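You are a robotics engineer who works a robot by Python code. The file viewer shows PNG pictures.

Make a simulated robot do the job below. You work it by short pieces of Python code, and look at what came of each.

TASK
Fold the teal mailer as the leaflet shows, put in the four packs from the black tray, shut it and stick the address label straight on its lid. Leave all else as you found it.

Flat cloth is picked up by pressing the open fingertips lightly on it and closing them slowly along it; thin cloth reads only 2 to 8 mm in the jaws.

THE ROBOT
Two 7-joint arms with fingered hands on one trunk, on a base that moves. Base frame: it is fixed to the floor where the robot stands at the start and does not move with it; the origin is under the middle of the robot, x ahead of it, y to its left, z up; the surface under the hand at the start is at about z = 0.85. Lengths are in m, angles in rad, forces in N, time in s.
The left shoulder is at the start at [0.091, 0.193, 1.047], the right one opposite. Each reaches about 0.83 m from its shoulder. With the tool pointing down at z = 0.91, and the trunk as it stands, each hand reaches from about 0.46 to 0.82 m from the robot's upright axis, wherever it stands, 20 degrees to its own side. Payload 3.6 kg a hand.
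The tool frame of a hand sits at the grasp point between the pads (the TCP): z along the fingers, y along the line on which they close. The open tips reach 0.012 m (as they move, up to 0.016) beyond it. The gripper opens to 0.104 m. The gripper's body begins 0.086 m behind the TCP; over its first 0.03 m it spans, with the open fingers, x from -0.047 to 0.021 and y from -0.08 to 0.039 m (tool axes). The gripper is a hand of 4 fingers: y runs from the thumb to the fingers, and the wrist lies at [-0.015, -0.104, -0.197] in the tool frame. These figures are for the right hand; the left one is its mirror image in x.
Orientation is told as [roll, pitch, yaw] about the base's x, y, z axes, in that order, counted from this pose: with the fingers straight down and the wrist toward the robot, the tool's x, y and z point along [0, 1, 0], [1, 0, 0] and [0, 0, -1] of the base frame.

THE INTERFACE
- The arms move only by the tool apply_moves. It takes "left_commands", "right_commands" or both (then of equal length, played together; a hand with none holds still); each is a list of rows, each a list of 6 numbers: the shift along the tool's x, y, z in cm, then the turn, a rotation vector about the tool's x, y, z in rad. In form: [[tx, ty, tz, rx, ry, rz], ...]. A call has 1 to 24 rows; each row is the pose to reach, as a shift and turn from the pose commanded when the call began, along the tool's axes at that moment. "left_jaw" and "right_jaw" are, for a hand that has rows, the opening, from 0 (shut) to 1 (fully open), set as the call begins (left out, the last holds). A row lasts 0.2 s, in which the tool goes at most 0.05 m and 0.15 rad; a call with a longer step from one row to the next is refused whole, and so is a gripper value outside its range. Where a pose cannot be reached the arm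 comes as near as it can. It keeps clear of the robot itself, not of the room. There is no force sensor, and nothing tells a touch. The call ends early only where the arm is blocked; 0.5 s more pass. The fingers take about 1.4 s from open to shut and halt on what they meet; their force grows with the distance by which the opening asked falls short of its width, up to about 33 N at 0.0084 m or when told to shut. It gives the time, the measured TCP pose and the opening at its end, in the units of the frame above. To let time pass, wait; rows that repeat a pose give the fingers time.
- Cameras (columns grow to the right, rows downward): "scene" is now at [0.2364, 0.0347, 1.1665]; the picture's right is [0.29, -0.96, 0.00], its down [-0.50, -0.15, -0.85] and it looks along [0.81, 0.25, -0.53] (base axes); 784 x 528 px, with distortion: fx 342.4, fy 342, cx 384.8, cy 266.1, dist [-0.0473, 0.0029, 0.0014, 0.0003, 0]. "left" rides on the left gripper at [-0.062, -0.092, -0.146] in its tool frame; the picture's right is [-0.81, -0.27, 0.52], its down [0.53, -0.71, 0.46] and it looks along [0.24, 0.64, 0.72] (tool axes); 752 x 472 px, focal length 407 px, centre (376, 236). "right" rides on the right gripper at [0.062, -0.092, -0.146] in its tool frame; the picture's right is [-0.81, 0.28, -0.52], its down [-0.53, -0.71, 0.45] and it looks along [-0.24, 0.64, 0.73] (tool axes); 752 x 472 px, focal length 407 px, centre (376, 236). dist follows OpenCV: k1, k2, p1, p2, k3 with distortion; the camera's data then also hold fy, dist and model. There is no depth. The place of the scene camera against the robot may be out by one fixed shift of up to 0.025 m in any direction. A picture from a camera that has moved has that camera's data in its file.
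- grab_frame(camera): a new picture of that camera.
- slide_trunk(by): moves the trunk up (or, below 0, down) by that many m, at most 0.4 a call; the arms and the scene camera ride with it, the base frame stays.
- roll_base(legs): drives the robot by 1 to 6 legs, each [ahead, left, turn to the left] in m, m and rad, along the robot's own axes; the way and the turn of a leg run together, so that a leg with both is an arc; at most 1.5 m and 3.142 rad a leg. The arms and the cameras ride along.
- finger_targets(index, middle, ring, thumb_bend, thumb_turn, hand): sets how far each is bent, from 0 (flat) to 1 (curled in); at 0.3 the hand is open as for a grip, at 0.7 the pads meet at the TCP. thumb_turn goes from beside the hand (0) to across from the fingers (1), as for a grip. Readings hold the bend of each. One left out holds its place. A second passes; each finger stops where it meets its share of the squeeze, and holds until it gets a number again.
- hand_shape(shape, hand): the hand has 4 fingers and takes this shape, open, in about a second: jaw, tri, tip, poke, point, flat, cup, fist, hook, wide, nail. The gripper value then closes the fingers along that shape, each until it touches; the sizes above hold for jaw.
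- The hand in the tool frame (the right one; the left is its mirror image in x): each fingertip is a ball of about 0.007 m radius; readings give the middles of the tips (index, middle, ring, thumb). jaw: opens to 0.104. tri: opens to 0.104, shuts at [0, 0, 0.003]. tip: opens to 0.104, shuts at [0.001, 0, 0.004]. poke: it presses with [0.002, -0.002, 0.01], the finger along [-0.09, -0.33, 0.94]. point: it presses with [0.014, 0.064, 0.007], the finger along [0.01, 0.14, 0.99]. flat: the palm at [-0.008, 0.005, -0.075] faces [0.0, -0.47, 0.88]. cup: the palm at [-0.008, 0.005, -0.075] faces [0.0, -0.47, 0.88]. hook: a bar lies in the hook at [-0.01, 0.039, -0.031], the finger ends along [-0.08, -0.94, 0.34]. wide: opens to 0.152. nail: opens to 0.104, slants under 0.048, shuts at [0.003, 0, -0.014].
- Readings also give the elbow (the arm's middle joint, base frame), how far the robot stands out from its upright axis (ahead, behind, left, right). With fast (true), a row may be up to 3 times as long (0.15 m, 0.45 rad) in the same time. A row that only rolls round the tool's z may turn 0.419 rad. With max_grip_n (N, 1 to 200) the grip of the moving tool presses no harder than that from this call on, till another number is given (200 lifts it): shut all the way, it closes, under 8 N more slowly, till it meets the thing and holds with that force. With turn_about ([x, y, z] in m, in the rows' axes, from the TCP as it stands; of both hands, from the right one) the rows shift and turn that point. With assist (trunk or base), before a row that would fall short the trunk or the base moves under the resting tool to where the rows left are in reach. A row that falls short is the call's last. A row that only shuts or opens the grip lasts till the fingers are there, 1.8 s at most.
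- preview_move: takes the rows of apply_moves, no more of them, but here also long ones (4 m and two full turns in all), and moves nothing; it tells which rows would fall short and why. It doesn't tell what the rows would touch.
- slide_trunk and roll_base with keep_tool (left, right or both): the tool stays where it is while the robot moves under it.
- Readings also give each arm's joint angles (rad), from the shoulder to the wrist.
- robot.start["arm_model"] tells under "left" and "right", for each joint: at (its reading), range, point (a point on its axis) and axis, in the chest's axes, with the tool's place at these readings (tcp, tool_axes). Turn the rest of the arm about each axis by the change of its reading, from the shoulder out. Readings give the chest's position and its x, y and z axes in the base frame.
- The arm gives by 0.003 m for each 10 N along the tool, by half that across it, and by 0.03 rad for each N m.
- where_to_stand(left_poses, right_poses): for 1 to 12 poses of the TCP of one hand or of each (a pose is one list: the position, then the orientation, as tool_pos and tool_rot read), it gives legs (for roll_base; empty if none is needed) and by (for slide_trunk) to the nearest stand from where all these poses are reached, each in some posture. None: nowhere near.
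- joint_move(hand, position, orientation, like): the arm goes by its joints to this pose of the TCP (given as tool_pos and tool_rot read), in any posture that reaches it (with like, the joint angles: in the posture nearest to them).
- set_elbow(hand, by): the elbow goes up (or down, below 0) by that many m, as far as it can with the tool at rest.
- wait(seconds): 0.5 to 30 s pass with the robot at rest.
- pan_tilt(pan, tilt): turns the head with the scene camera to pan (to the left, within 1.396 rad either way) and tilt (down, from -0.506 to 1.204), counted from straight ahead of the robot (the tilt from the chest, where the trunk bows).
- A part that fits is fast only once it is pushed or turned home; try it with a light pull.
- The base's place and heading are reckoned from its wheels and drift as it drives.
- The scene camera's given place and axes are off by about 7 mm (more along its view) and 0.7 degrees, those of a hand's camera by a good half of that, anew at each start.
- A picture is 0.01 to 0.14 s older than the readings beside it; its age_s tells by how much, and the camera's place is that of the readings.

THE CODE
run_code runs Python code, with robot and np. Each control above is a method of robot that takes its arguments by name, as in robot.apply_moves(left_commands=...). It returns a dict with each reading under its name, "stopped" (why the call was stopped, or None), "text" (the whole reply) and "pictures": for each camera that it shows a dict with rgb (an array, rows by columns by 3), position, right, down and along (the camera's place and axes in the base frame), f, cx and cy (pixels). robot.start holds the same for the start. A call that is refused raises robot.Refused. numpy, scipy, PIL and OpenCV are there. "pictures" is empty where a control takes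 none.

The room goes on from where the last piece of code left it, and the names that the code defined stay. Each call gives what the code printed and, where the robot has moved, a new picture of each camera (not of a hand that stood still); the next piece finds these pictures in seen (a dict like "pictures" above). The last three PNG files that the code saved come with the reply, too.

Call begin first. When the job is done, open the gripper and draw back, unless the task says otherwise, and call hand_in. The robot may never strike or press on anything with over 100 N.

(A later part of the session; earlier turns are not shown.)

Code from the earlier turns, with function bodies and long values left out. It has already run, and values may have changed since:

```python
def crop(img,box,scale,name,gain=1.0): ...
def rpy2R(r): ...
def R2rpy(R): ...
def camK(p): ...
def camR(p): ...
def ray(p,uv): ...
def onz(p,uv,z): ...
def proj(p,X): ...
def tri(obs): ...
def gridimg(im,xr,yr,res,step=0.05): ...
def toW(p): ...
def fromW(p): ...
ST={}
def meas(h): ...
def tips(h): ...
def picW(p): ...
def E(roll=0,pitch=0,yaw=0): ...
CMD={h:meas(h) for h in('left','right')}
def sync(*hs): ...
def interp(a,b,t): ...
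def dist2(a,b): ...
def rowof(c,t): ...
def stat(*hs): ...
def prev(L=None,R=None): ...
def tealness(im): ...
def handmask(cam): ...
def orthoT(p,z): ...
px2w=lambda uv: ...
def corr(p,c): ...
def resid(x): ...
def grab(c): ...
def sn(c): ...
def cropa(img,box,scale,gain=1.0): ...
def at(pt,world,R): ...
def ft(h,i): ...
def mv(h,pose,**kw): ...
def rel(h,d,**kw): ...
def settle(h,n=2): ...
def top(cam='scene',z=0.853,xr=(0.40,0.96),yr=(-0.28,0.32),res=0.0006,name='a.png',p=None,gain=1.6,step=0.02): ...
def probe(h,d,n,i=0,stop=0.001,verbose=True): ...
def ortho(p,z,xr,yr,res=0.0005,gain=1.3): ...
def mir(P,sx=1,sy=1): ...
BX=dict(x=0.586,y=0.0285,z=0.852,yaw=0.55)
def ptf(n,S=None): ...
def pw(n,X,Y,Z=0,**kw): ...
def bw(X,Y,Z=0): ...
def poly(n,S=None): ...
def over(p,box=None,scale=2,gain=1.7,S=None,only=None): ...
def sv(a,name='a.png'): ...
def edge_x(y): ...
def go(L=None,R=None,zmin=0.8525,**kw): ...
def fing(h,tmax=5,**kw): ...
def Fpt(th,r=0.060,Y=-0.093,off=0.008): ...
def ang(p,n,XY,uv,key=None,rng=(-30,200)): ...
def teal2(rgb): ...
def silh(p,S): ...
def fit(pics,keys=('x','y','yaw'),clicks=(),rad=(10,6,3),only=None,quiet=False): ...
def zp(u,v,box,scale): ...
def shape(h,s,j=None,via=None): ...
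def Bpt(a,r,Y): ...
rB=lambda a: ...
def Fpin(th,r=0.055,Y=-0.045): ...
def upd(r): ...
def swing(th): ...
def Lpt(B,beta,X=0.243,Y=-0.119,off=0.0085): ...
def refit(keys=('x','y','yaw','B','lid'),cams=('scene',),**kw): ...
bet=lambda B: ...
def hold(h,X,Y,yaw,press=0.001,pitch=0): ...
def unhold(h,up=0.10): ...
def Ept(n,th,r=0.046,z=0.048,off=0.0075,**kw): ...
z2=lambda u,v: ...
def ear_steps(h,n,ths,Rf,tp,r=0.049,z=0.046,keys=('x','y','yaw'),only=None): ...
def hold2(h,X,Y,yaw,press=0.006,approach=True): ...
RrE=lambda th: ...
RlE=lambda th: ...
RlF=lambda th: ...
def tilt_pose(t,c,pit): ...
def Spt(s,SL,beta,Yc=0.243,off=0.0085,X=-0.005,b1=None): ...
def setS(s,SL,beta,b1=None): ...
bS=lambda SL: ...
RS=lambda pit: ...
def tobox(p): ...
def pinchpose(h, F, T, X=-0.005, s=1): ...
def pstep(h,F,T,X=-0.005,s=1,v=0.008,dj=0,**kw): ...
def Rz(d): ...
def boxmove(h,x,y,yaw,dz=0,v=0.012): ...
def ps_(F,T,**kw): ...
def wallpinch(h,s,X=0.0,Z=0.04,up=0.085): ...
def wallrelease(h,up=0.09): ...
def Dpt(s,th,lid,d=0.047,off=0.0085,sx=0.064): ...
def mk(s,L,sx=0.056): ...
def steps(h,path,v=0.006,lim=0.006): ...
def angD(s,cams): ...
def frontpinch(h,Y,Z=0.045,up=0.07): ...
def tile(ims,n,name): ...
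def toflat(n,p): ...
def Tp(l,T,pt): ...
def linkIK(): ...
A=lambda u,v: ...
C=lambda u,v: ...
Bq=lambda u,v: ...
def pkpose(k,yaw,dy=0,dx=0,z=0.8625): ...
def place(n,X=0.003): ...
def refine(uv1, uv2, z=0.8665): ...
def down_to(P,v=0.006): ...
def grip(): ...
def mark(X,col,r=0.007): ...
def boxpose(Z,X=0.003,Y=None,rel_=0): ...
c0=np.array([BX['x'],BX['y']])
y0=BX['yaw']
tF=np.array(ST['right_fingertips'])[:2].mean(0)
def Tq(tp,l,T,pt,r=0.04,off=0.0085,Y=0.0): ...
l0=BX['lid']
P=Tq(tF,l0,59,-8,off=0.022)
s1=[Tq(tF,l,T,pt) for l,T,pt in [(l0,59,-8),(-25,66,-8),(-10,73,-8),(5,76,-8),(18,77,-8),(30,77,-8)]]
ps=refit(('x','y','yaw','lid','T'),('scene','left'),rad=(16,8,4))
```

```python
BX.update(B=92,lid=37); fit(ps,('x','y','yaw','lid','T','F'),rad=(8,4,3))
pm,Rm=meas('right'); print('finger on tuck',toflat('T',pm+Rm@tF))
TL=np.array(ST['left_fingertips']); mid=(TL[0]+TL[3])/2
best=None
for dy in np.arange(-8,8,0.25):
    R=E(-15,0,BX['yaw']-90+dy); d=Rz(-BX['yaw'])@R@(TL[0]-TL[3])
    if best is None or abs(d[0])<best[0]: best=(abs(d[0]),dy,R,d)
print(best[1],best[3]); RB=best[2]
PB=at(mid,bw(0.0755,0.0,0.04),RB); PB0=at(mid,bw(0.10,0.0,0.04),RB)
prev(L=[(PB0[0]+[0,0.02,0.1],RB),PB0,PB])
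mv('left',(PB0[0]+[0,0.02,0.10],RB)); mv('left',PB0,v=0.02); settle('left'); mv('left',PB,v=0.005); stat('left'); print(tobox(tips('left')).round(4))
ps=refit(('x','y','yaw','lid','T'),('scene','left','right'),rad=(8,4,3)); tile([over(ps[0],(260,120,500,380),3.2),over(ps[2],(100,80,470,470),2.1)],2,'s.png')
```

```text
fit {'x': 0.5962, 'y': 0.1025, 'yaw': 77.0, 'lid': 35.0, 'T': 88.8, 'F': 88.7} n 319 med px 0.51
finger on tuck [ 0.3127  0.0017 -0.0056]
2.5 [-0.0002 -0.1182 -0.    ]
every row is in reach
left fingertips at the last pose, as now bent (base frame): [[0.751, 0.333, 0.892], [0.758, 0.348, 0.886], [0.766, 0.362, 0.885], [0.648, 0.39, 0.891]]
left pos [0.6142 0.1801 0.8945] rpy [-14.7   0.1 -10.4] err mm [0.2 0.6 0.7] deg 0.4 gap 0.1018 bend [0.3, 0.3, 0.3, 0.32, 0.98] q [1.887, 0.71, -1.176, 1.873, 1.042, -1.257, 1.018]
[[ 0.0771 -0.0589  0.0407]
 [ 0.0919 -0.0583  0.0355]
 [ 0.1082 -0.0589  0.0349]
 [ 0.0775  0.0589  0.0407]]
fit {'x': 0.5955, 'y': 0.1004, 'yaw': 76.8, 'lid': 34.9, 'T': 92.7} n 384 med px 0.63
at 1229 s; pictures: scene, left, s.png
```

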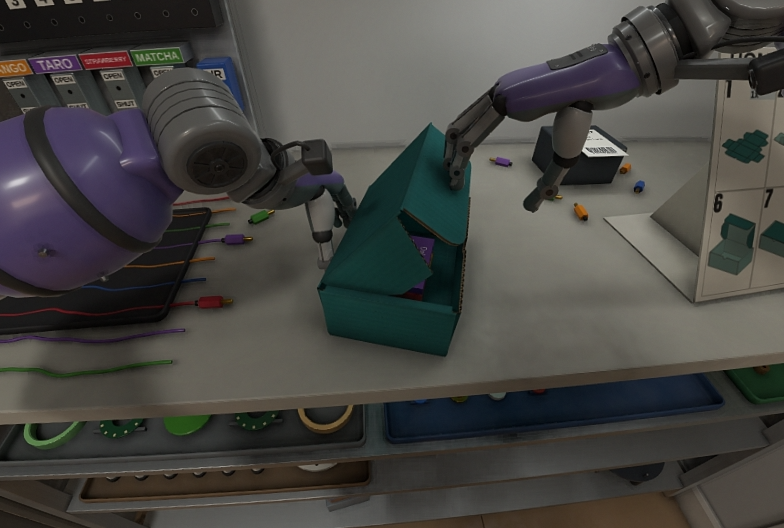

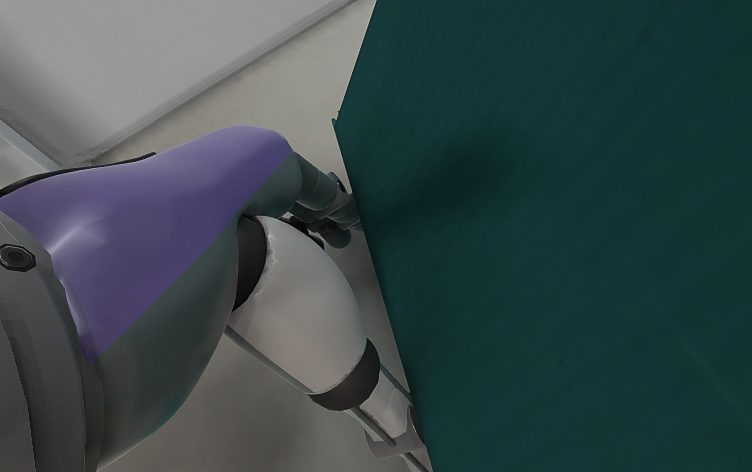

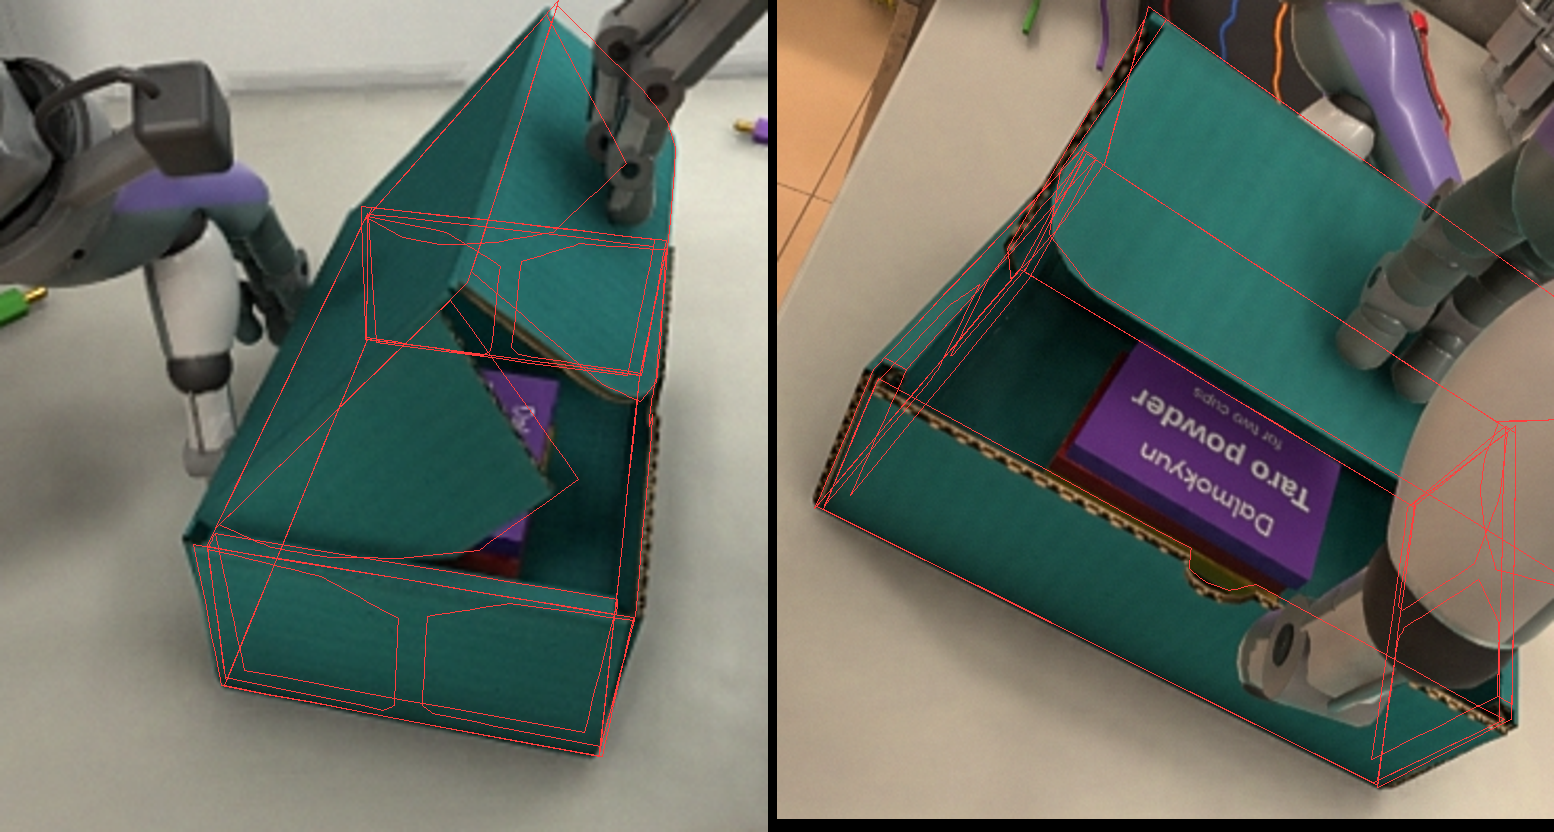

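```python
BX.update(B=86,lid=44,T=83,F=85.5)
fit([ps[0],ps[2]],('x','y','yaw','B','lid','T','F'),rad=(6,4,3))
tile([over(ps[0],(260,120,500,380),3.2),over(ps[2],(100,80,470,470),2.1)],2,'s.png')
pm,Rm=meas('right'); print('finger on tuck',toflat('T',pm+Rm@tF),tobox(pm+Rm@tF)); print('tuck tip',tobox(pw('T',0.3345,0,0)),'front top',tobox(pw('F',-0.14,0,0)))
for l,T in [(44,83),(50,92),(55,100),(60,104),(63,104),(66,104),(69,103),(72,101),(80,97),(94,88)]: print(l,T,tobox(pw('T',0.3345,0,0,lid=l,T=T))[0,[0,2]].round(4),tobox(pw('T',0.269+0.042,0,-0.0085,lid=l,T=T))[0,[0,2]].round(4))
```

```text
fit {'x': 0.5956, 'y': 0.1, 'yaw': 76.5, 'B': 85.4, 'lid': 43.5, 'T': 84.5, 'F': 88.7} n 497 med px 0.43
finger on tuck [ 0.3127  0.0014 -0.0074] [[-0.0491  0.0014  0.1553]]
tuck tip [[-0.0632 -0.      0.1371]] front top [[-0.0687 -0.      0.073 ]]
44 83 [-0.0647  0.1373] [-0.0494  0.157 ]
50 92 [-0.0638  0.115 ] [-0.0541  0.138 ]
55 100 [-0.0594  0.0979] [-0.0552  0.1225]
60 104 [-0.0569  0.0845] [-0.0566  0.1095]
63 104 [-0.0574  0.0777] [-0.0584  0.1026]
66 104 [-0.0575  0.0709] [-0.0598  0.0957]
69 103 [-0.0583  0.0643] [-0.0615  0.0891]
72 101 [-0.06    0.0578] [-0.0636  0.0826]
80 97 [-0.0613  0.0399] [-0.0666  0.0644]
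94 88 [-0.0598  0.0081] [-0.0672  0.032 ]
at 1229 s; pictures: s.png
```

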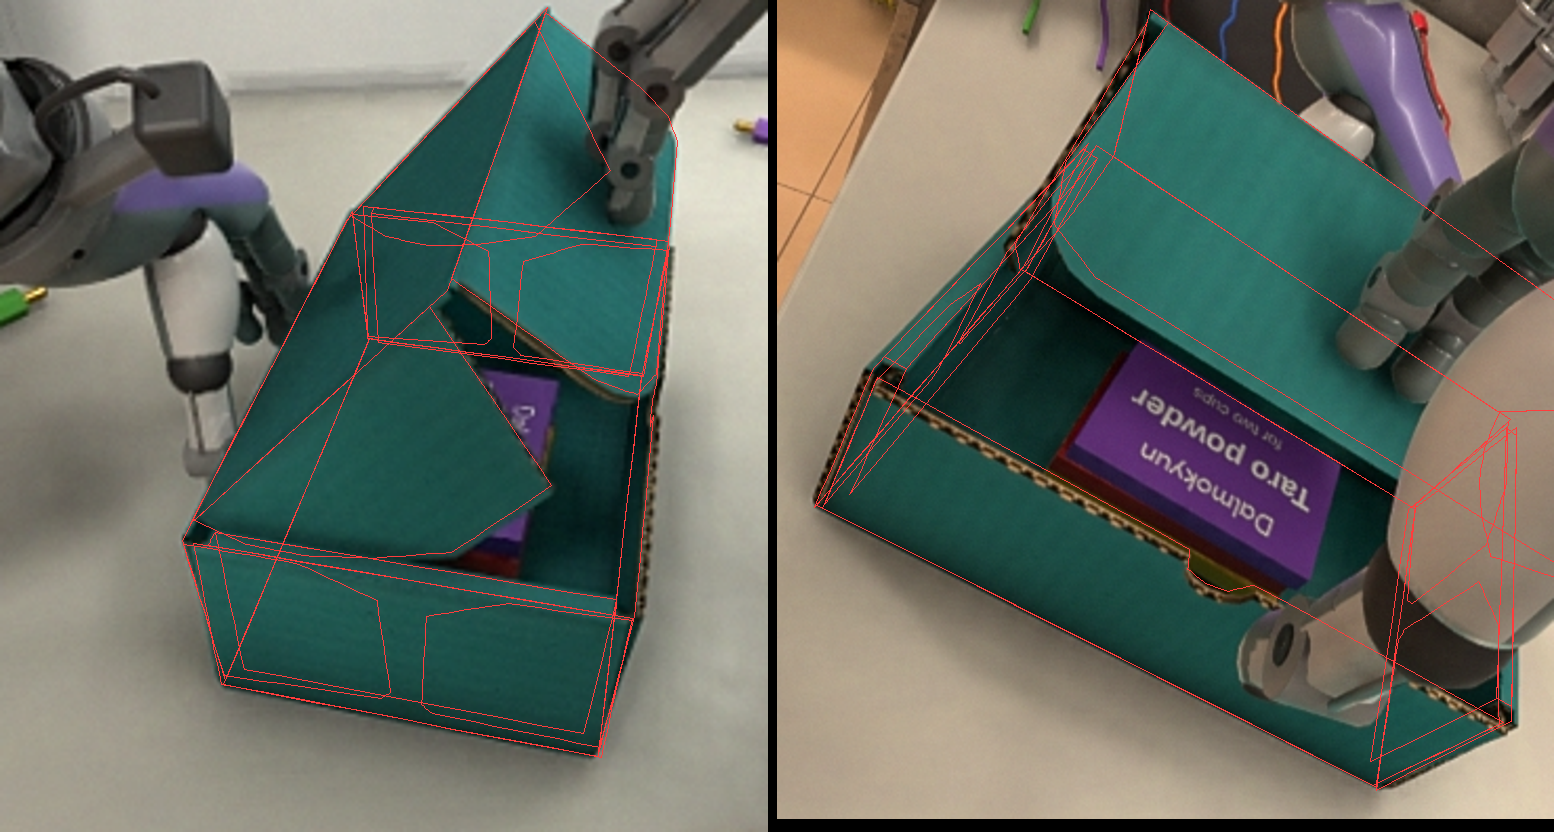

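```python
BX['F']=86.5
def Tr(l,T,pt): return Tq(tF,l,T,pt,r=0.0437,off=0.0074)
s2=[Tr(l,T,pt) for l,T,pt in [(49,90.5,-17),(54,95.5,-22),(58,98.5,-27),(62,100,-32)]]
s3=[Tr(l,T,pt) for l,T,pt in [(65,100.5,-34),(68,100,-36),(71,99,-37)]]
prev(R=s2+s3)
steps('right',s2,v=0.005,lim=0.007)
BX.update(lid=62,T=100); ps=refit(('x','y','yaw','lid','T'),('scene','right'),rad=(6,4,3)); tile([over(ps[0],(260,120,500,380),3.2,only=['T','F']),over(ps[1],(100,80,470,470),2.1,only=['T','F'])],2,'s.png')
print('tuck tip',tobox(pw('T',0.3345,0,0)),tobox(tips('right')).round(4))
```

```text
every row is in reach
right fingertips at the last pose, as now bent (base frame): [[0.624, 0.242, 0.933], [0.64, 0.234, 0.934], [0.653, 0.223, 0.937], [0.599, 0.185, 0.888]]
 err [-0.1  0.9 -1.6] q [ 2.18  0.97 -1.38  1.71  2.18 -1.   -0.71]
 err [-1.   2.7 -3.4] q [ 2.08  1.02 -1.34  1.74  2.24 -0.92 -0.81]
 err [-0.9  1.7 -2. ] q [ 1.97  1.05 -1.3   1.74  2.31 -0.85 -0.93]
 err [-0.   1.9 -2.3] q [ 1.89  1.07 -1.28  1.74  2.42 -0.8  -1.08]
fit {'x': 0.5964, 'y': 0.0978, 'yaw': 76.2, 'lid': 60.2, 'T': 107.1} n 448 med px 0.70
tuck tip [[-0.0536  0.      0.0829]] [[-0.0556  0.0099  0.1038]
 [-0.0559 -0.0072  0.1034]
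 [-0.0583 -0.0244  0.1061]
 [-0.1225  0.0044  0.0622]]
at 1234 s; pictures: scene, right, left, s.png
```

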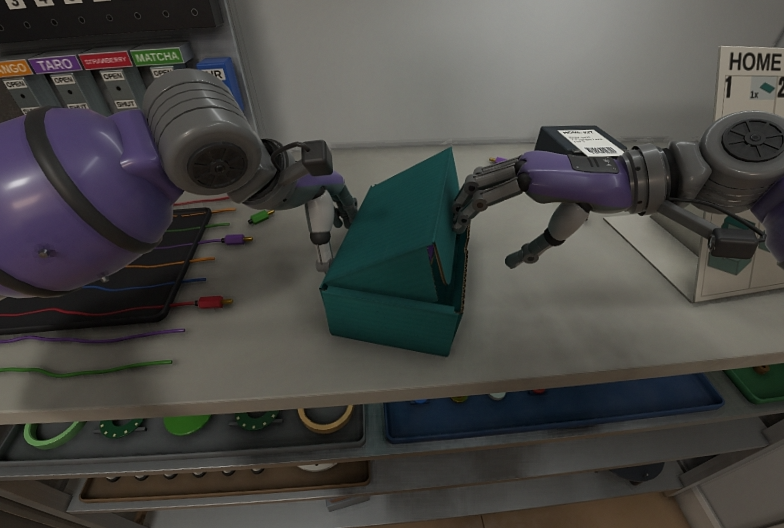

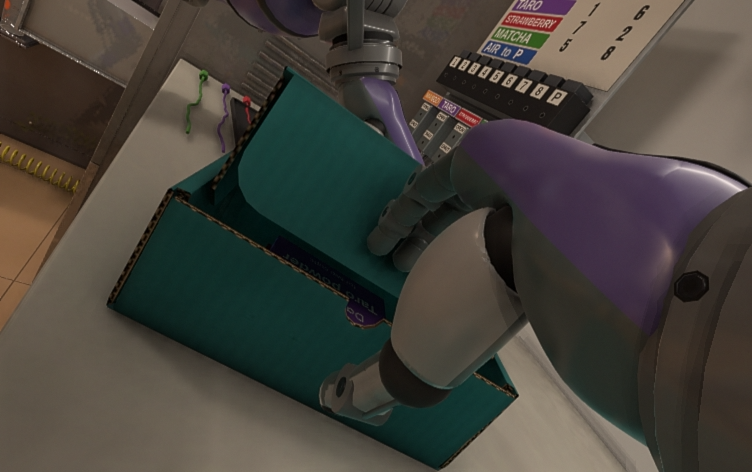

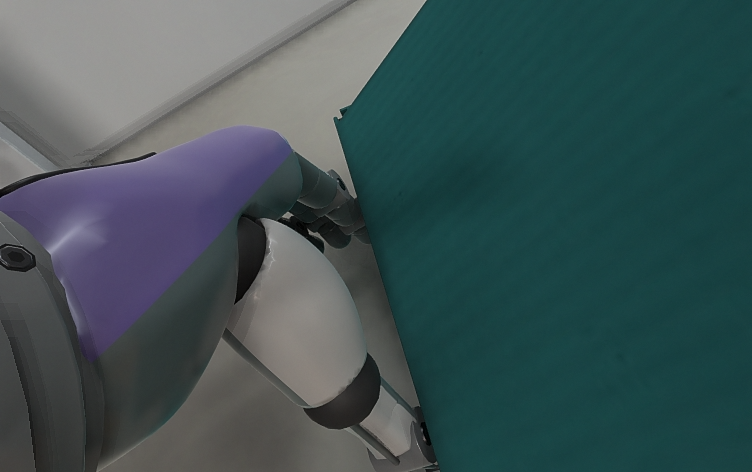

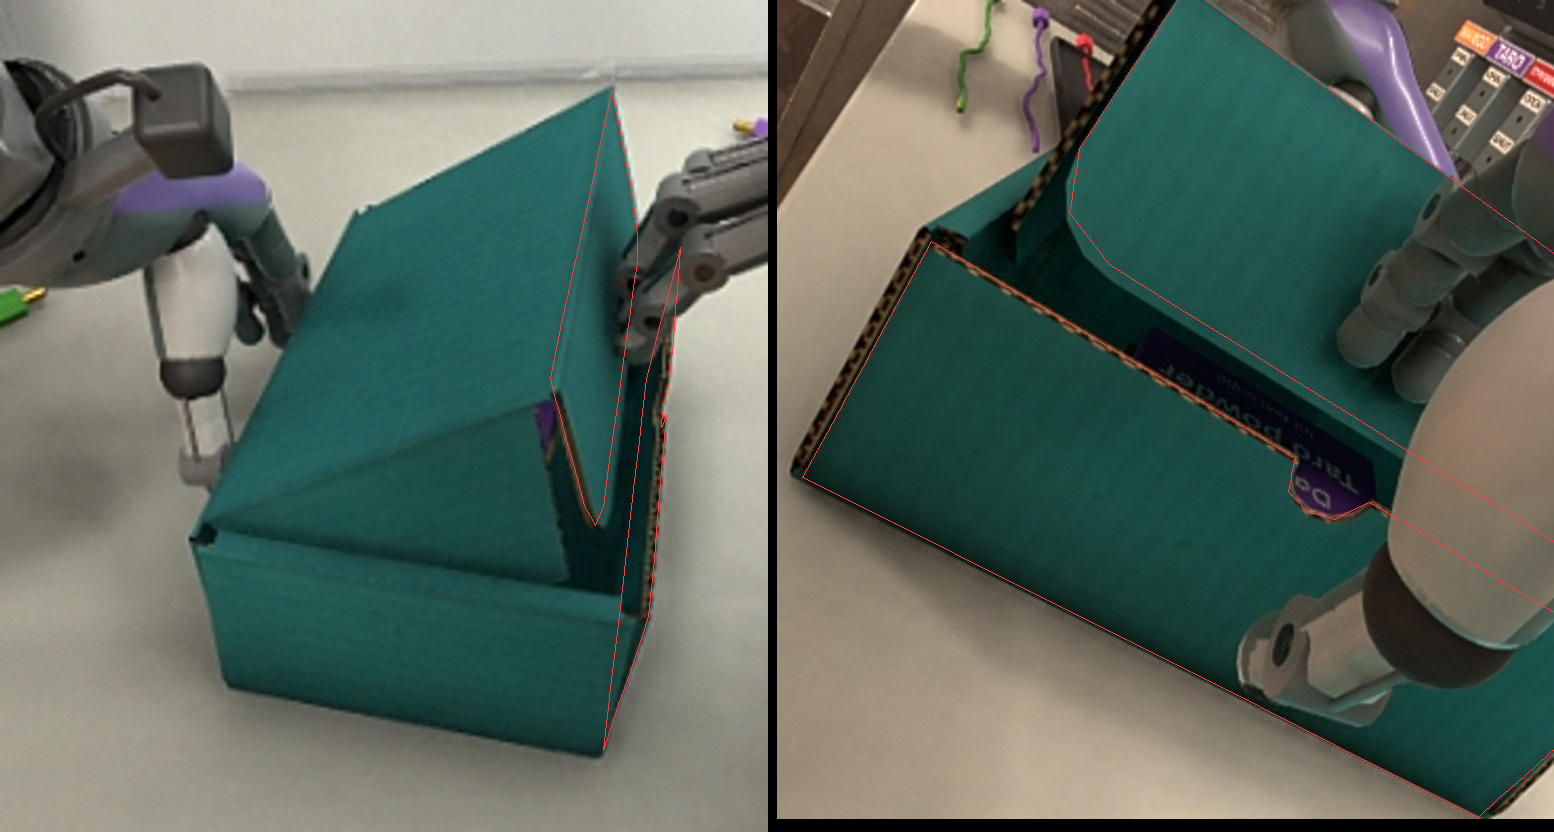

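```python
def relb(h,dX,dZ,dY=0,v=0.004): rel(h,Rz(BX['yaw'])@np.array([dX,dY,dZ]),v=v); print(tobox(tips(h))[:2].mean(0).round(4),'lag',((meas(h)[0]-CMD[h][0])*1000).round(1))
for dX,dZ in [(-0.004,-0.007),(-0.003,-0.007),(-0.002,-0.006),(-0.001,-0.002)]: relb('right',dX,dZ)
p1=grab('scene'); r1=grab('right')
relb('right',-0.006,0.0005); relb('right',-0.008,0.002)
p2=grab('scene'); r2=grab('right')
tile([cropa(p1['rgb'],(260,120,500,380),2.4,1.7),cropa(r1['rgb'],(100,100,470,420),1.9,1.7),cropa(p2['rgb'],(260,120,500,380),2.4,1.7),cropa(r2['rgb'],(100,100,470,420),1.9,1.7)],2,'s.png')
```

```text
[-0.0591 -0.0002  0.097 ] lag [ 1.6  2.2 -1.8]
[-0.0627  0.0021  0.0896] lag [-0.6  2.3 -1.3]
[-0.0654  0.0015  0.083 ] lag [-0.2  1.8 -1.6]
[-0.0676  0.001   0.0812] lag [-0.1  0.2 -2.1]
[-0.0734  0.0008  0.0817] lag [ 0.7  0.5 -1.7]
[-0.0803  0.0015  0.0826] lag [ 0.3  1.6 -2.8]
at 1242 s; pictures: scene, right, s.png
```

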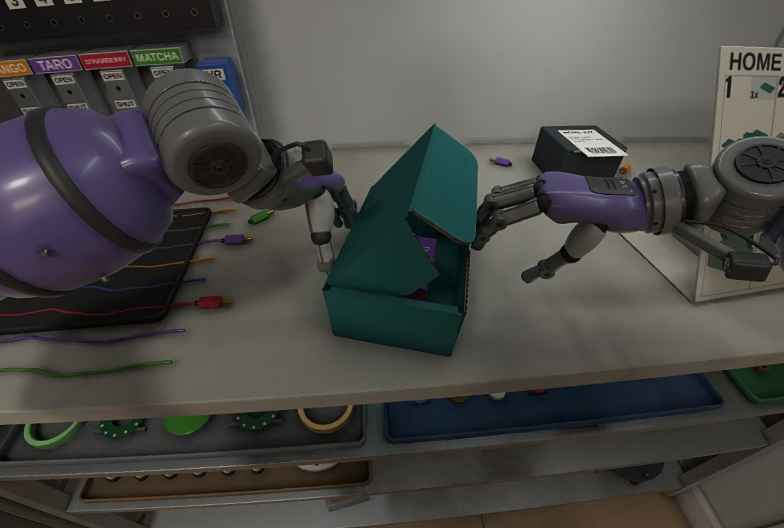

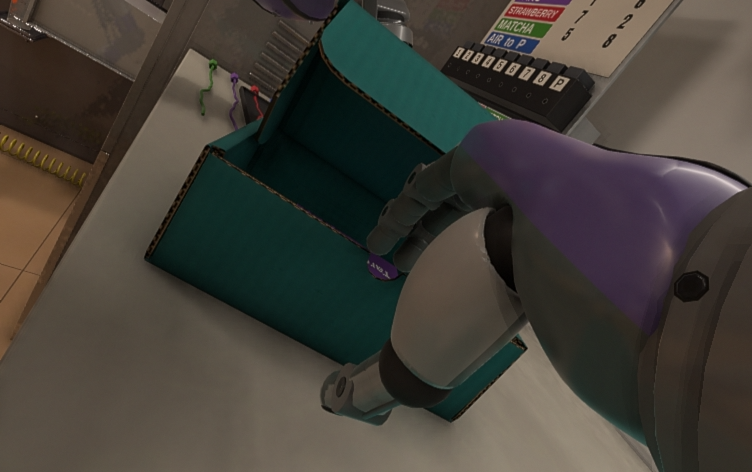

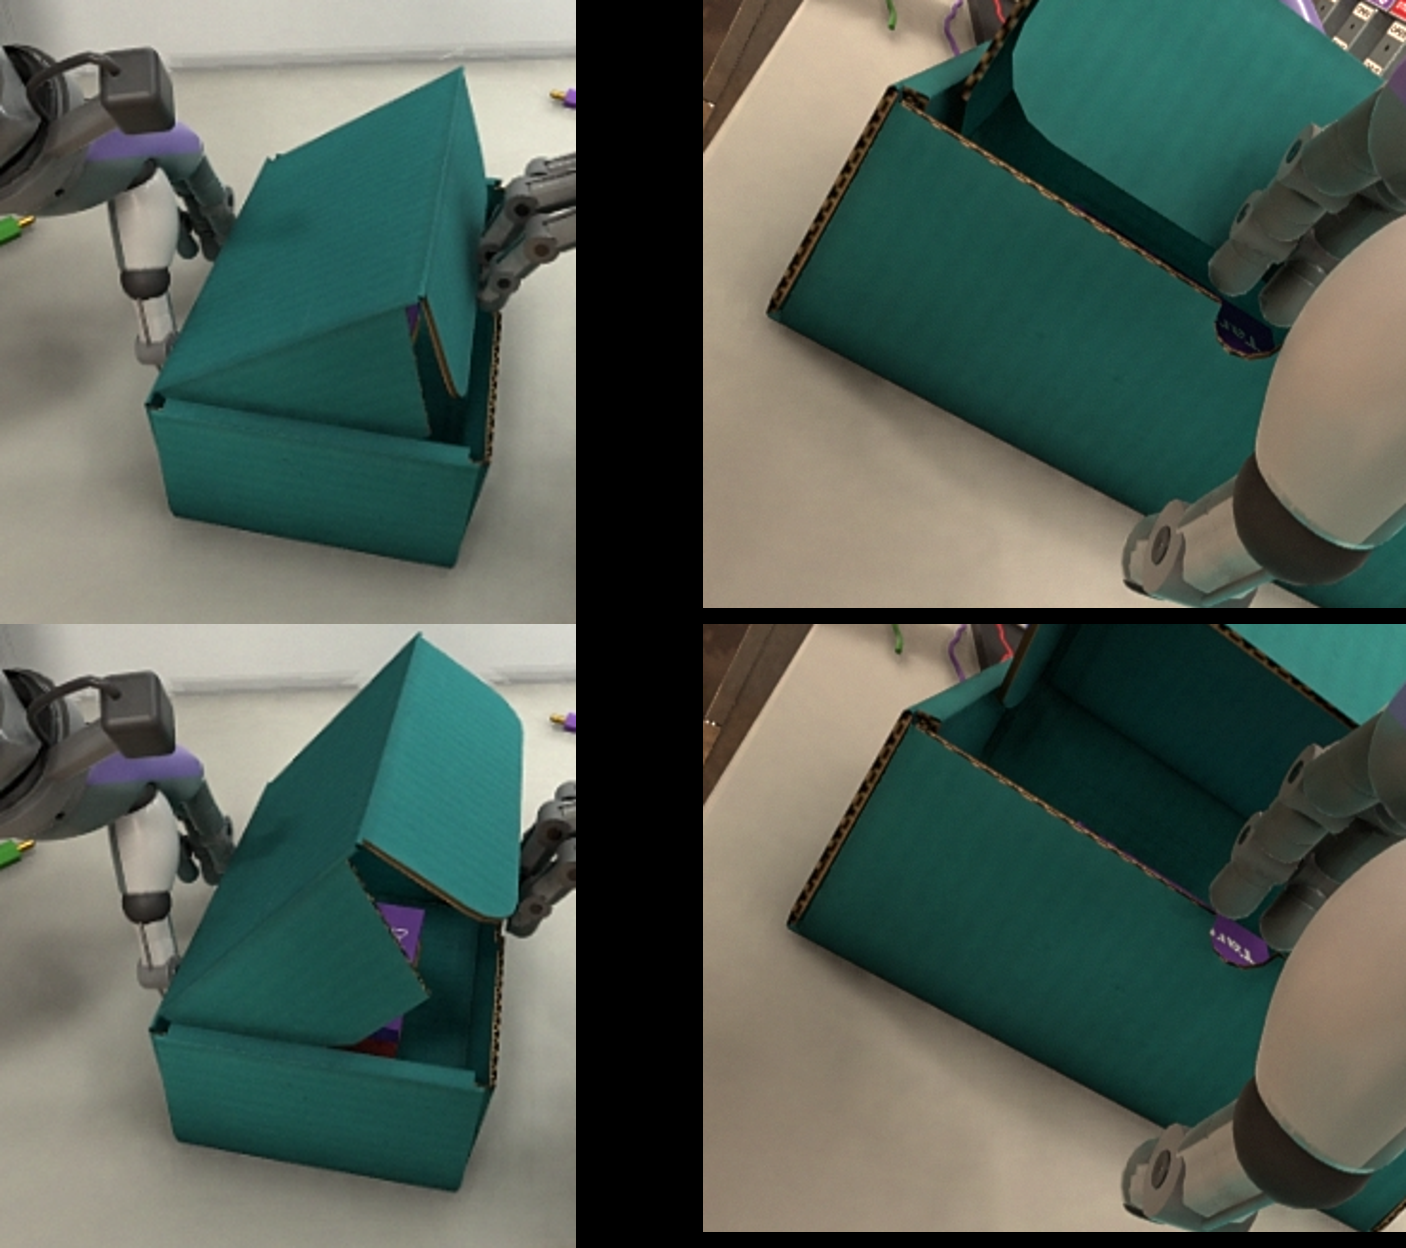

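```python
relb('right',-0.04,0.03,v=0.012)
BX.update(lid=42,T=78); ps=refit(('x','y','yaw','B','lid','T'),('scene','right'),rad=(12,6,3))
P=at(tF,bw(-0.10,-0.16,0.13),E(0,-30,BX['yaw']-8)); prev(R=P); mv('right',P,v=0.02)
r=grab('right'); sv(over(r,(50,0,550,400),2,only=['dR','IR','pR']),'a.png'); sv(over(ps[0],(260,100,500,380),3),'s.png')
```

```text
[-0.121   0.0024  0.1124] lag [-0.8  1.2 -3. ]
fit {'x': 0.596, 'y': 0.097, 'yaw': 77.2, 'B': 86.7, 'lid': 42.3, 'T': 80.6} n 445 med px 0.58
every row is in reach
right fingertips at the last pose, as now bent (base frame): [[0.749, 0.132, 0.979], [0.763, 0.122, 0.979], [0.775, 0.11, 0.983], [0.714, 0.074, 0.941]]
at 1247 s; pictures: scene, right, left, a.png, s.png
```

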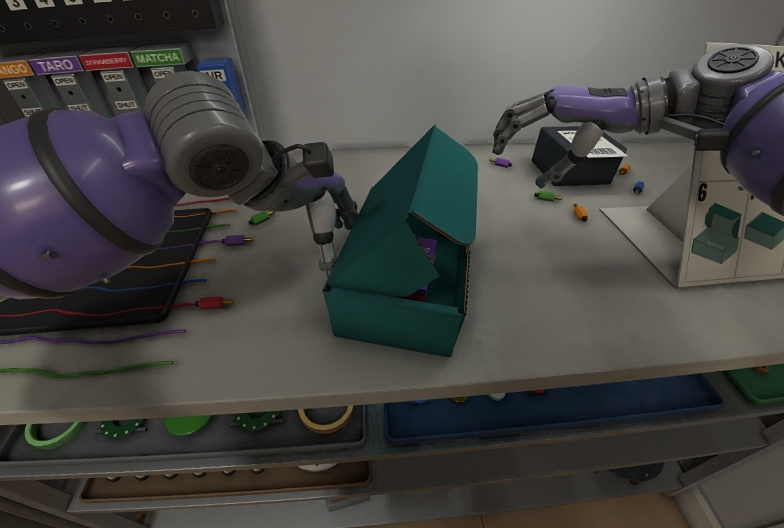

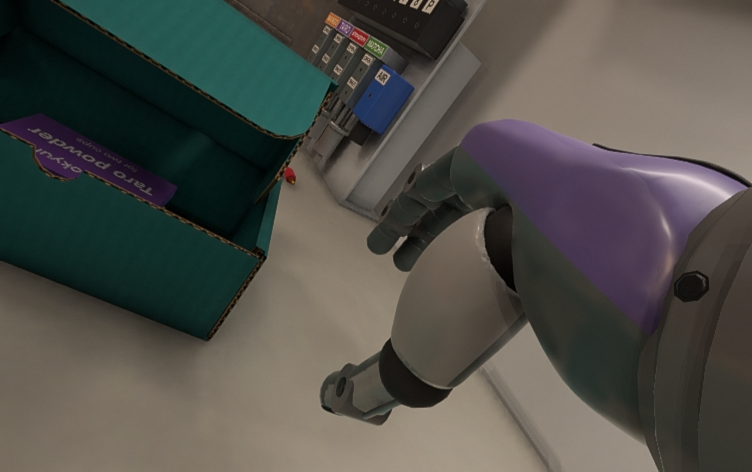

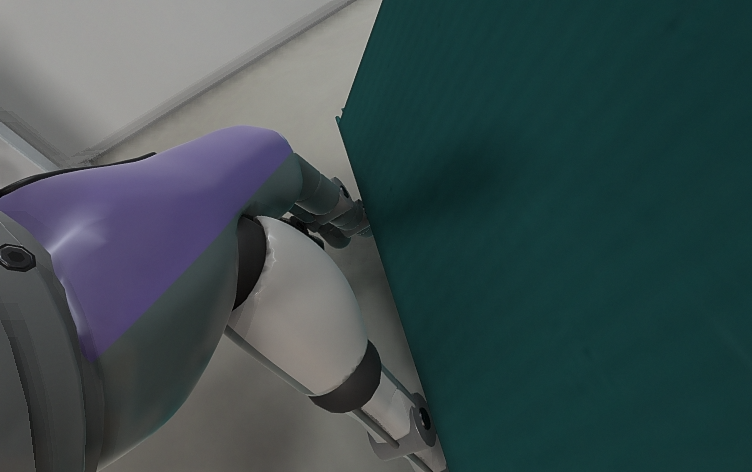

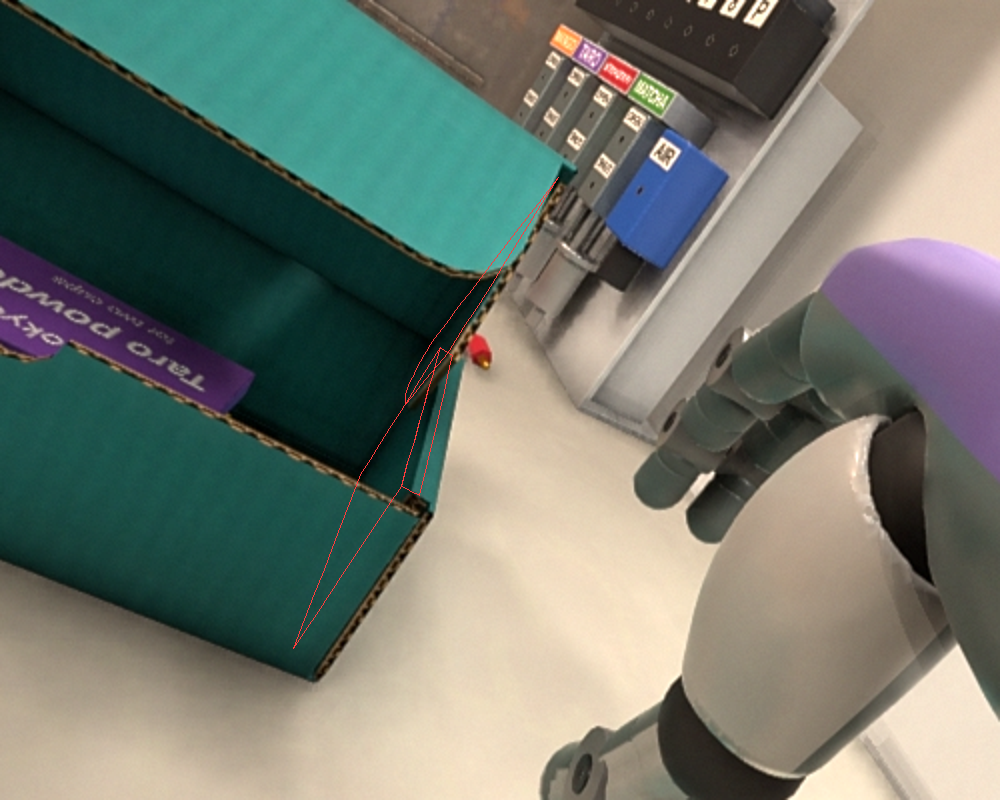

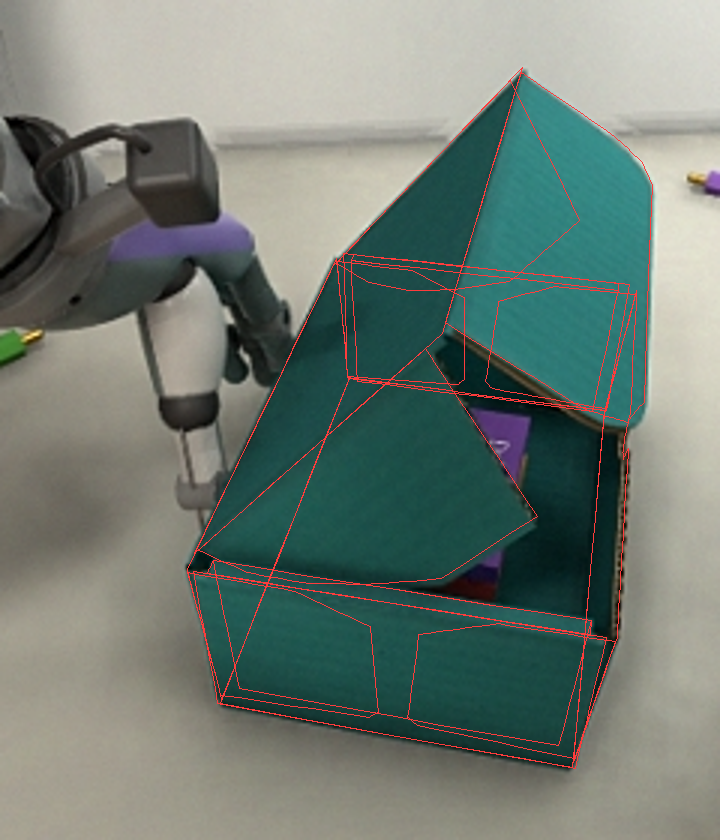

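```python
pbefore=ps[0]
mv('right',at(tF,bw(-0.11,0.0,0.14),E(0,-28,BX['yaw'])),v=0.008,w=0.04)
mv('right',at(tF,bw(-0.09,0.04,0.21),E(0,-12,BX['yaw']-15)),v=0.02)
upd(robot.wait(seconds=1))
pafter=grab('scene')
tile([cropa(pbefore['rgb'],(560,20,784,330),3.2,1.5),cropa(pafter['rgb'],(560,20,784,330),3.2,1.5)],2,'s.png')
```

```text
at 1253 s; pictures: scene, right, s.png
```

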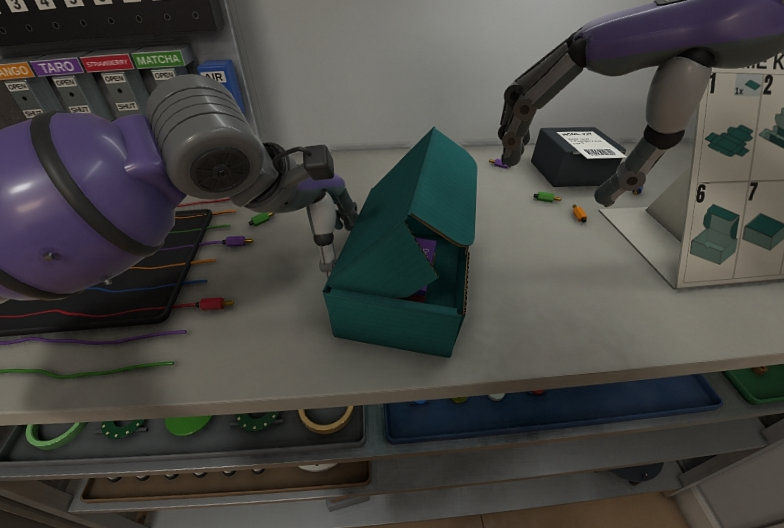

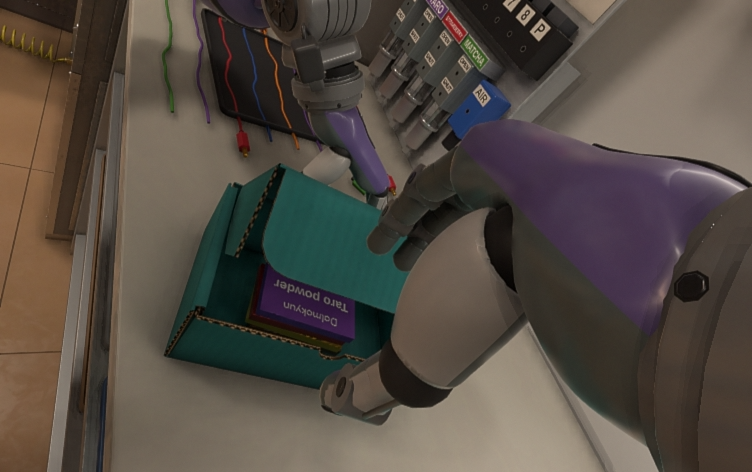

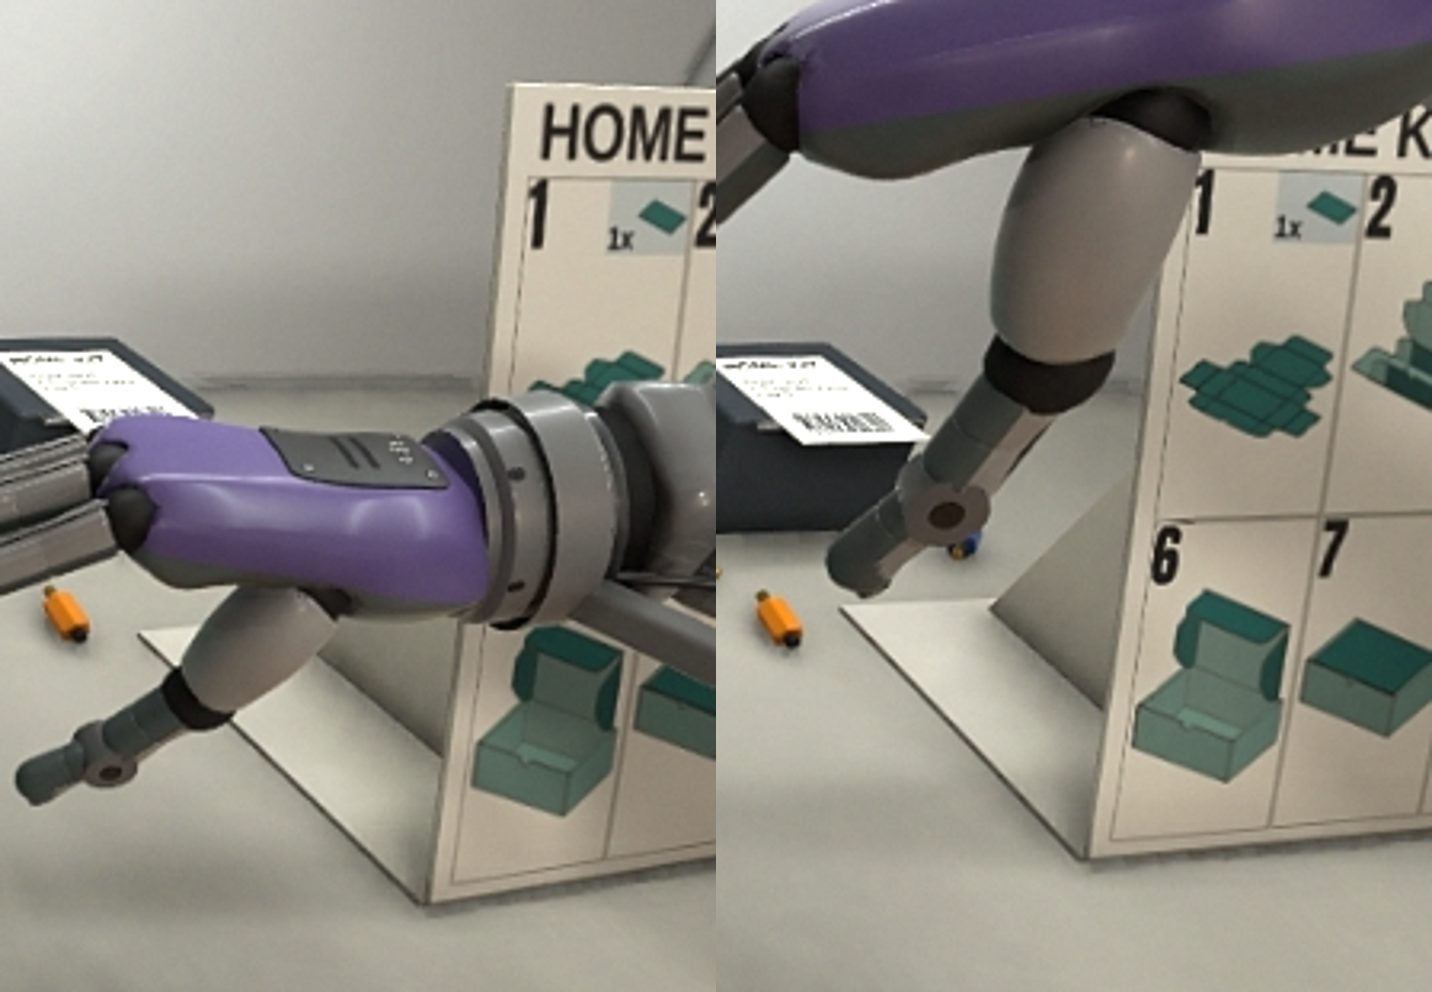

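```python
def zz(u,v): return np.array([560+u/3.2-0.35,20+v/3.2-0.35])
b0=[onz(pbefore,zz(424,904),0.851),onz(pbefore,zz(138,634),0.851),onz(pbefore,zz(712,858),0.851)]
b1=[onz(pafter,zz(1085-717,858),0.851),onz(pafter,zz(839-717,607),0.851),onz(pafter,zz(1430-717,829),0.851)]
for a,b in zip(b0,b1): print(a.round(4),b.round(4),(b-a).round(4))
f=lambda a,b:np.degrees(np.arctan2((b-a)[1],(b-a)[0]))
print('side dir',f(b0[0],b0[1]),f(b1[0],b1[1]),'front dir',f(b0[0],b0[2]),f(b1[0],b1[2]))
print('orange',onz(pbefore,zz(67,617),0.856),onz(pafter,zz(778-717,617),0.856))
LEAF0=b0
```

```text
[ 0.548  -0.2705  0.851 ] [ 0.5763 -0.2674  0.851 ] [0.0283 0.0031 0.    ]
[ 0.7349 -0.2404  0.851 ] [ 0.7649 -0.2482  0.851 ] [ 0.03   -0.0078  0.    ]
[ 0.5708 -0.4228  0.851 ] [ 0.591 -0.446  0.851] [ 0.0202 -0.0232  0.    ]
side dir 9.160851006506318 5.826049029713547 front dir -81.49226830704114 -85.2869964974438
orange [ 0.7431 -0.2037  0.856 ] [ 0.7479 -0.2044  0.856 ]
at 1253 s; pictures: none, as the robot has not moved
```

```python
ps=refit(('x','y','yaw','B','lid','T'),('scene','right'),rad=(6,4,3))
def cpose(l,T,offL=0.0085,offT=0.0085,s=0.112,r=0.038):
    F=tobox(pw('lid',0.1394+s,0,-offL,lid=l))[0]; Th=tobox(pw('T',0.269+r,0,-offT,lid=l,T=T))[0]
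    d=np.hypot(F[0]-Th[0],F[2]-Th[2]); o=(d/2-0.0075)/0.052; pit=-np.degrees(np.arctan2(F[2]-Th[2],F[0]-Th[0]))
    return at([-0.002,0,0.0037],bw((F[0]+Th[0])/2,0,(F[2]+Th[2])/2),E(0,pit,BX['yaw'])),float(o),pit,F[[0,2]],Th[[0,2]]
for l,T in [(BX['lid'],BX['T']),(50,91),(56,97),(62,100),(66,100),(70,99)]:
    P,o,pit,F,Th=cpose(l,T); print(round(l),round(T),'o %.2f pit %.0f'%(o,pit),F.round(4),Th.round(4),tobox(pw('T',0.3345,0,0,lid=l,T=T))[0,[0,2]].round(4),(P[0]+P[1]@[-0.015,-0.104,-0.197]).round(3))
P,o,pit,F,Th=cpose(BX['lid'],BX['T'],0.016,0.016)
go(R=(P[0]+[0,0,0.045],P[1]),rj=o,v=0.02); settle('right'); mv('right',P,v=0.01); settle('right'); print(tobox(tips('right')).round(4),F,Th)
```

```text
fit {'x': 0.5964, 'y': 0.0972, 'yaw': 77.3, 'B': 87.0, 'lid': 42.5, 'T': 80.8} n 481 med px 0.54
42 81 o 0.38 pit -4 [0.0063 0.1642] [-0.0486  0.1606] [-0.0681  0.1394] [ 0.579 -0.04   1.208]
50 91 o 0.37 pit -18 [-0.0052  0.155 ] [-0.0556  0.1382] [-0.0677  0.1121] [ 0.567 -0.093  1.156]
56 97 o 0.35 pit -29 [-0.0134  0.1466] [-0.059   0.1217] [-0.0654  0.0937] [ 0.56  -0.124  1.113]
62 100 o 0.35 pit -37 [-0.0207  0.1373] [-0.0618  0.1067] [-0.0637  0.078 ] [ 0.555 -0.144  1.073]
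66 100 o 0.35 pit -41 [-0.025   0.1308] [-0.0639  0.0974] [-0.0638  0.0686] [ 0.553 -0.154  1.05 ]
70 99 o 0.35 pit -44 [-0.0289  0.124 ] [-0.0659  0.0882] [-0.0643  0.0595] [ 0.551 -0.161  1.03 ]
[[ 0.0125  0.0078  0.1685]
 [ 0.0124 -0.0086  0.17  ]
 [ 0.0121 -0.0246  0.1732]
 [-0.0532  0.003   0.1686]] [0.0121 0.169 ] [-0.0524  0.1671]
at 1259 s; pictures: scene, right
```

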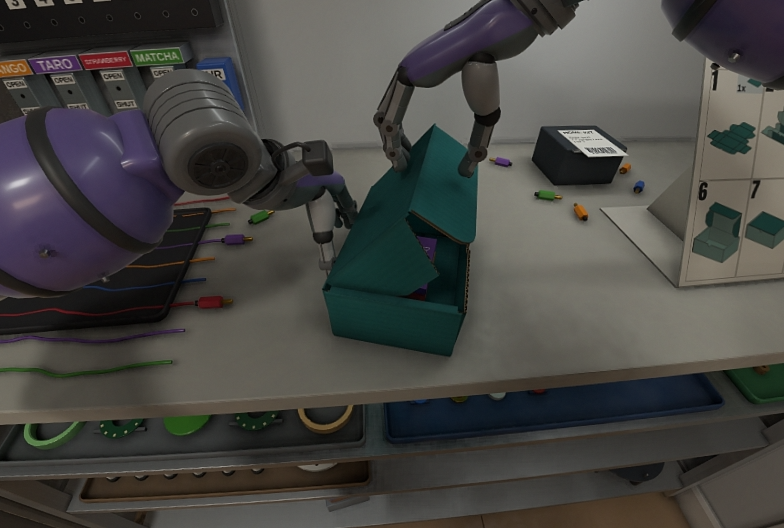

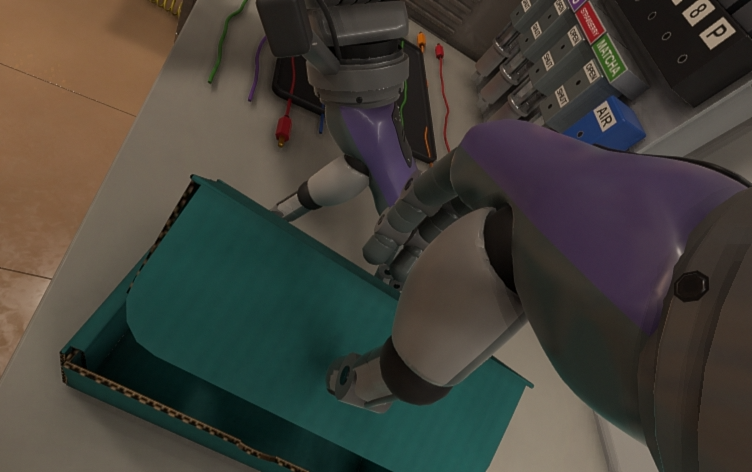

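```python
P,o,_,_,_=cpose(BX['lid']+1,BX['T']+2); go(R=P,rj=0.37,v=0.004,hold=3); print(tobox(tips('right')).round(4).tolist())
for l,T in [(47,88),(52,94),(57,98),(62,100)]:
    P,o,pit,F,Th=cpose(l,T); go(R=P,v=0.005,w=0.05); t=tobox(tips('right')); print(l,T,t[:2].mean(0)[[0,2]].round(4),F.round(4),t[3][[0,2]].round(4),Th.round(4),((meas('right')[0]-CMD['right'][0])*1000).round(1),np.round(ST['right_joint angles'],2))
BX.update(lid=62,T=100); ps=refit(('x','y','yaw','lid','T'),('scene','right'),rad=(6,4,3)); tile([over(ps[0],(260,120,500,380),3.2,only=['T','F']),over(ps[1],(60,100,430,470),2.1,only=['T','F'])],2,'s.png')
print('tuck tip',tobox(pw('T',0.3345,0,0)))
```

```text
[[0.0049, 0.0074, 0.1627], [0.0034, -0.008, 0.1645], [0.003, -0.0241, 0.1677], [-0.0502, 0.0019, 0.1595]]
47 88 [-0.0026  0.1591] [-0.0008  0.1588] [-0.0548  0.1474] [-0.0531  0.1465] [ 0.3 -0.9  0.4] [ 2.23  0.76 -1.32  1.6   2.04 -1.09 -0.53]
52 94 [-0.0084  0.1528] [-0.008   0.1523] [-0.058   0.1347] [-0.0566  0.1322] [-0.   0.   0.8] [ 2.11  0.85 -1.27  1.67  2.13 -0.95 -0.65]
57 98 [-0.0163  0.1474] [-0.0147  0.1451] [-0.0616  0.1217] [-0.0593  0.119 ] [ 0.2 -1.6  2.2] [ 1.97  0.91 -1.19  1.7   2.22 -0.86 -0.8 ]
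62 100 [-0.0218  0.1371] [-0.0207  0.1373] [-0.0648  0.1061] [-0.0618  0.1067] [ 0.9 -1.5 -0.4] [ 1.84  0.94 -1.12  1.71  2.31 -0.8  -0.94]
fit {'x': 0.5955, 'y': 0.0977, 'yaw': 77.3, 'lid': 62.7, 'T': 92.9} n 359 med px 0.31
tuck tip [[-0.0712 -0.      0.0796]]
at 1265 s; pictures: scene, right, s.png
```

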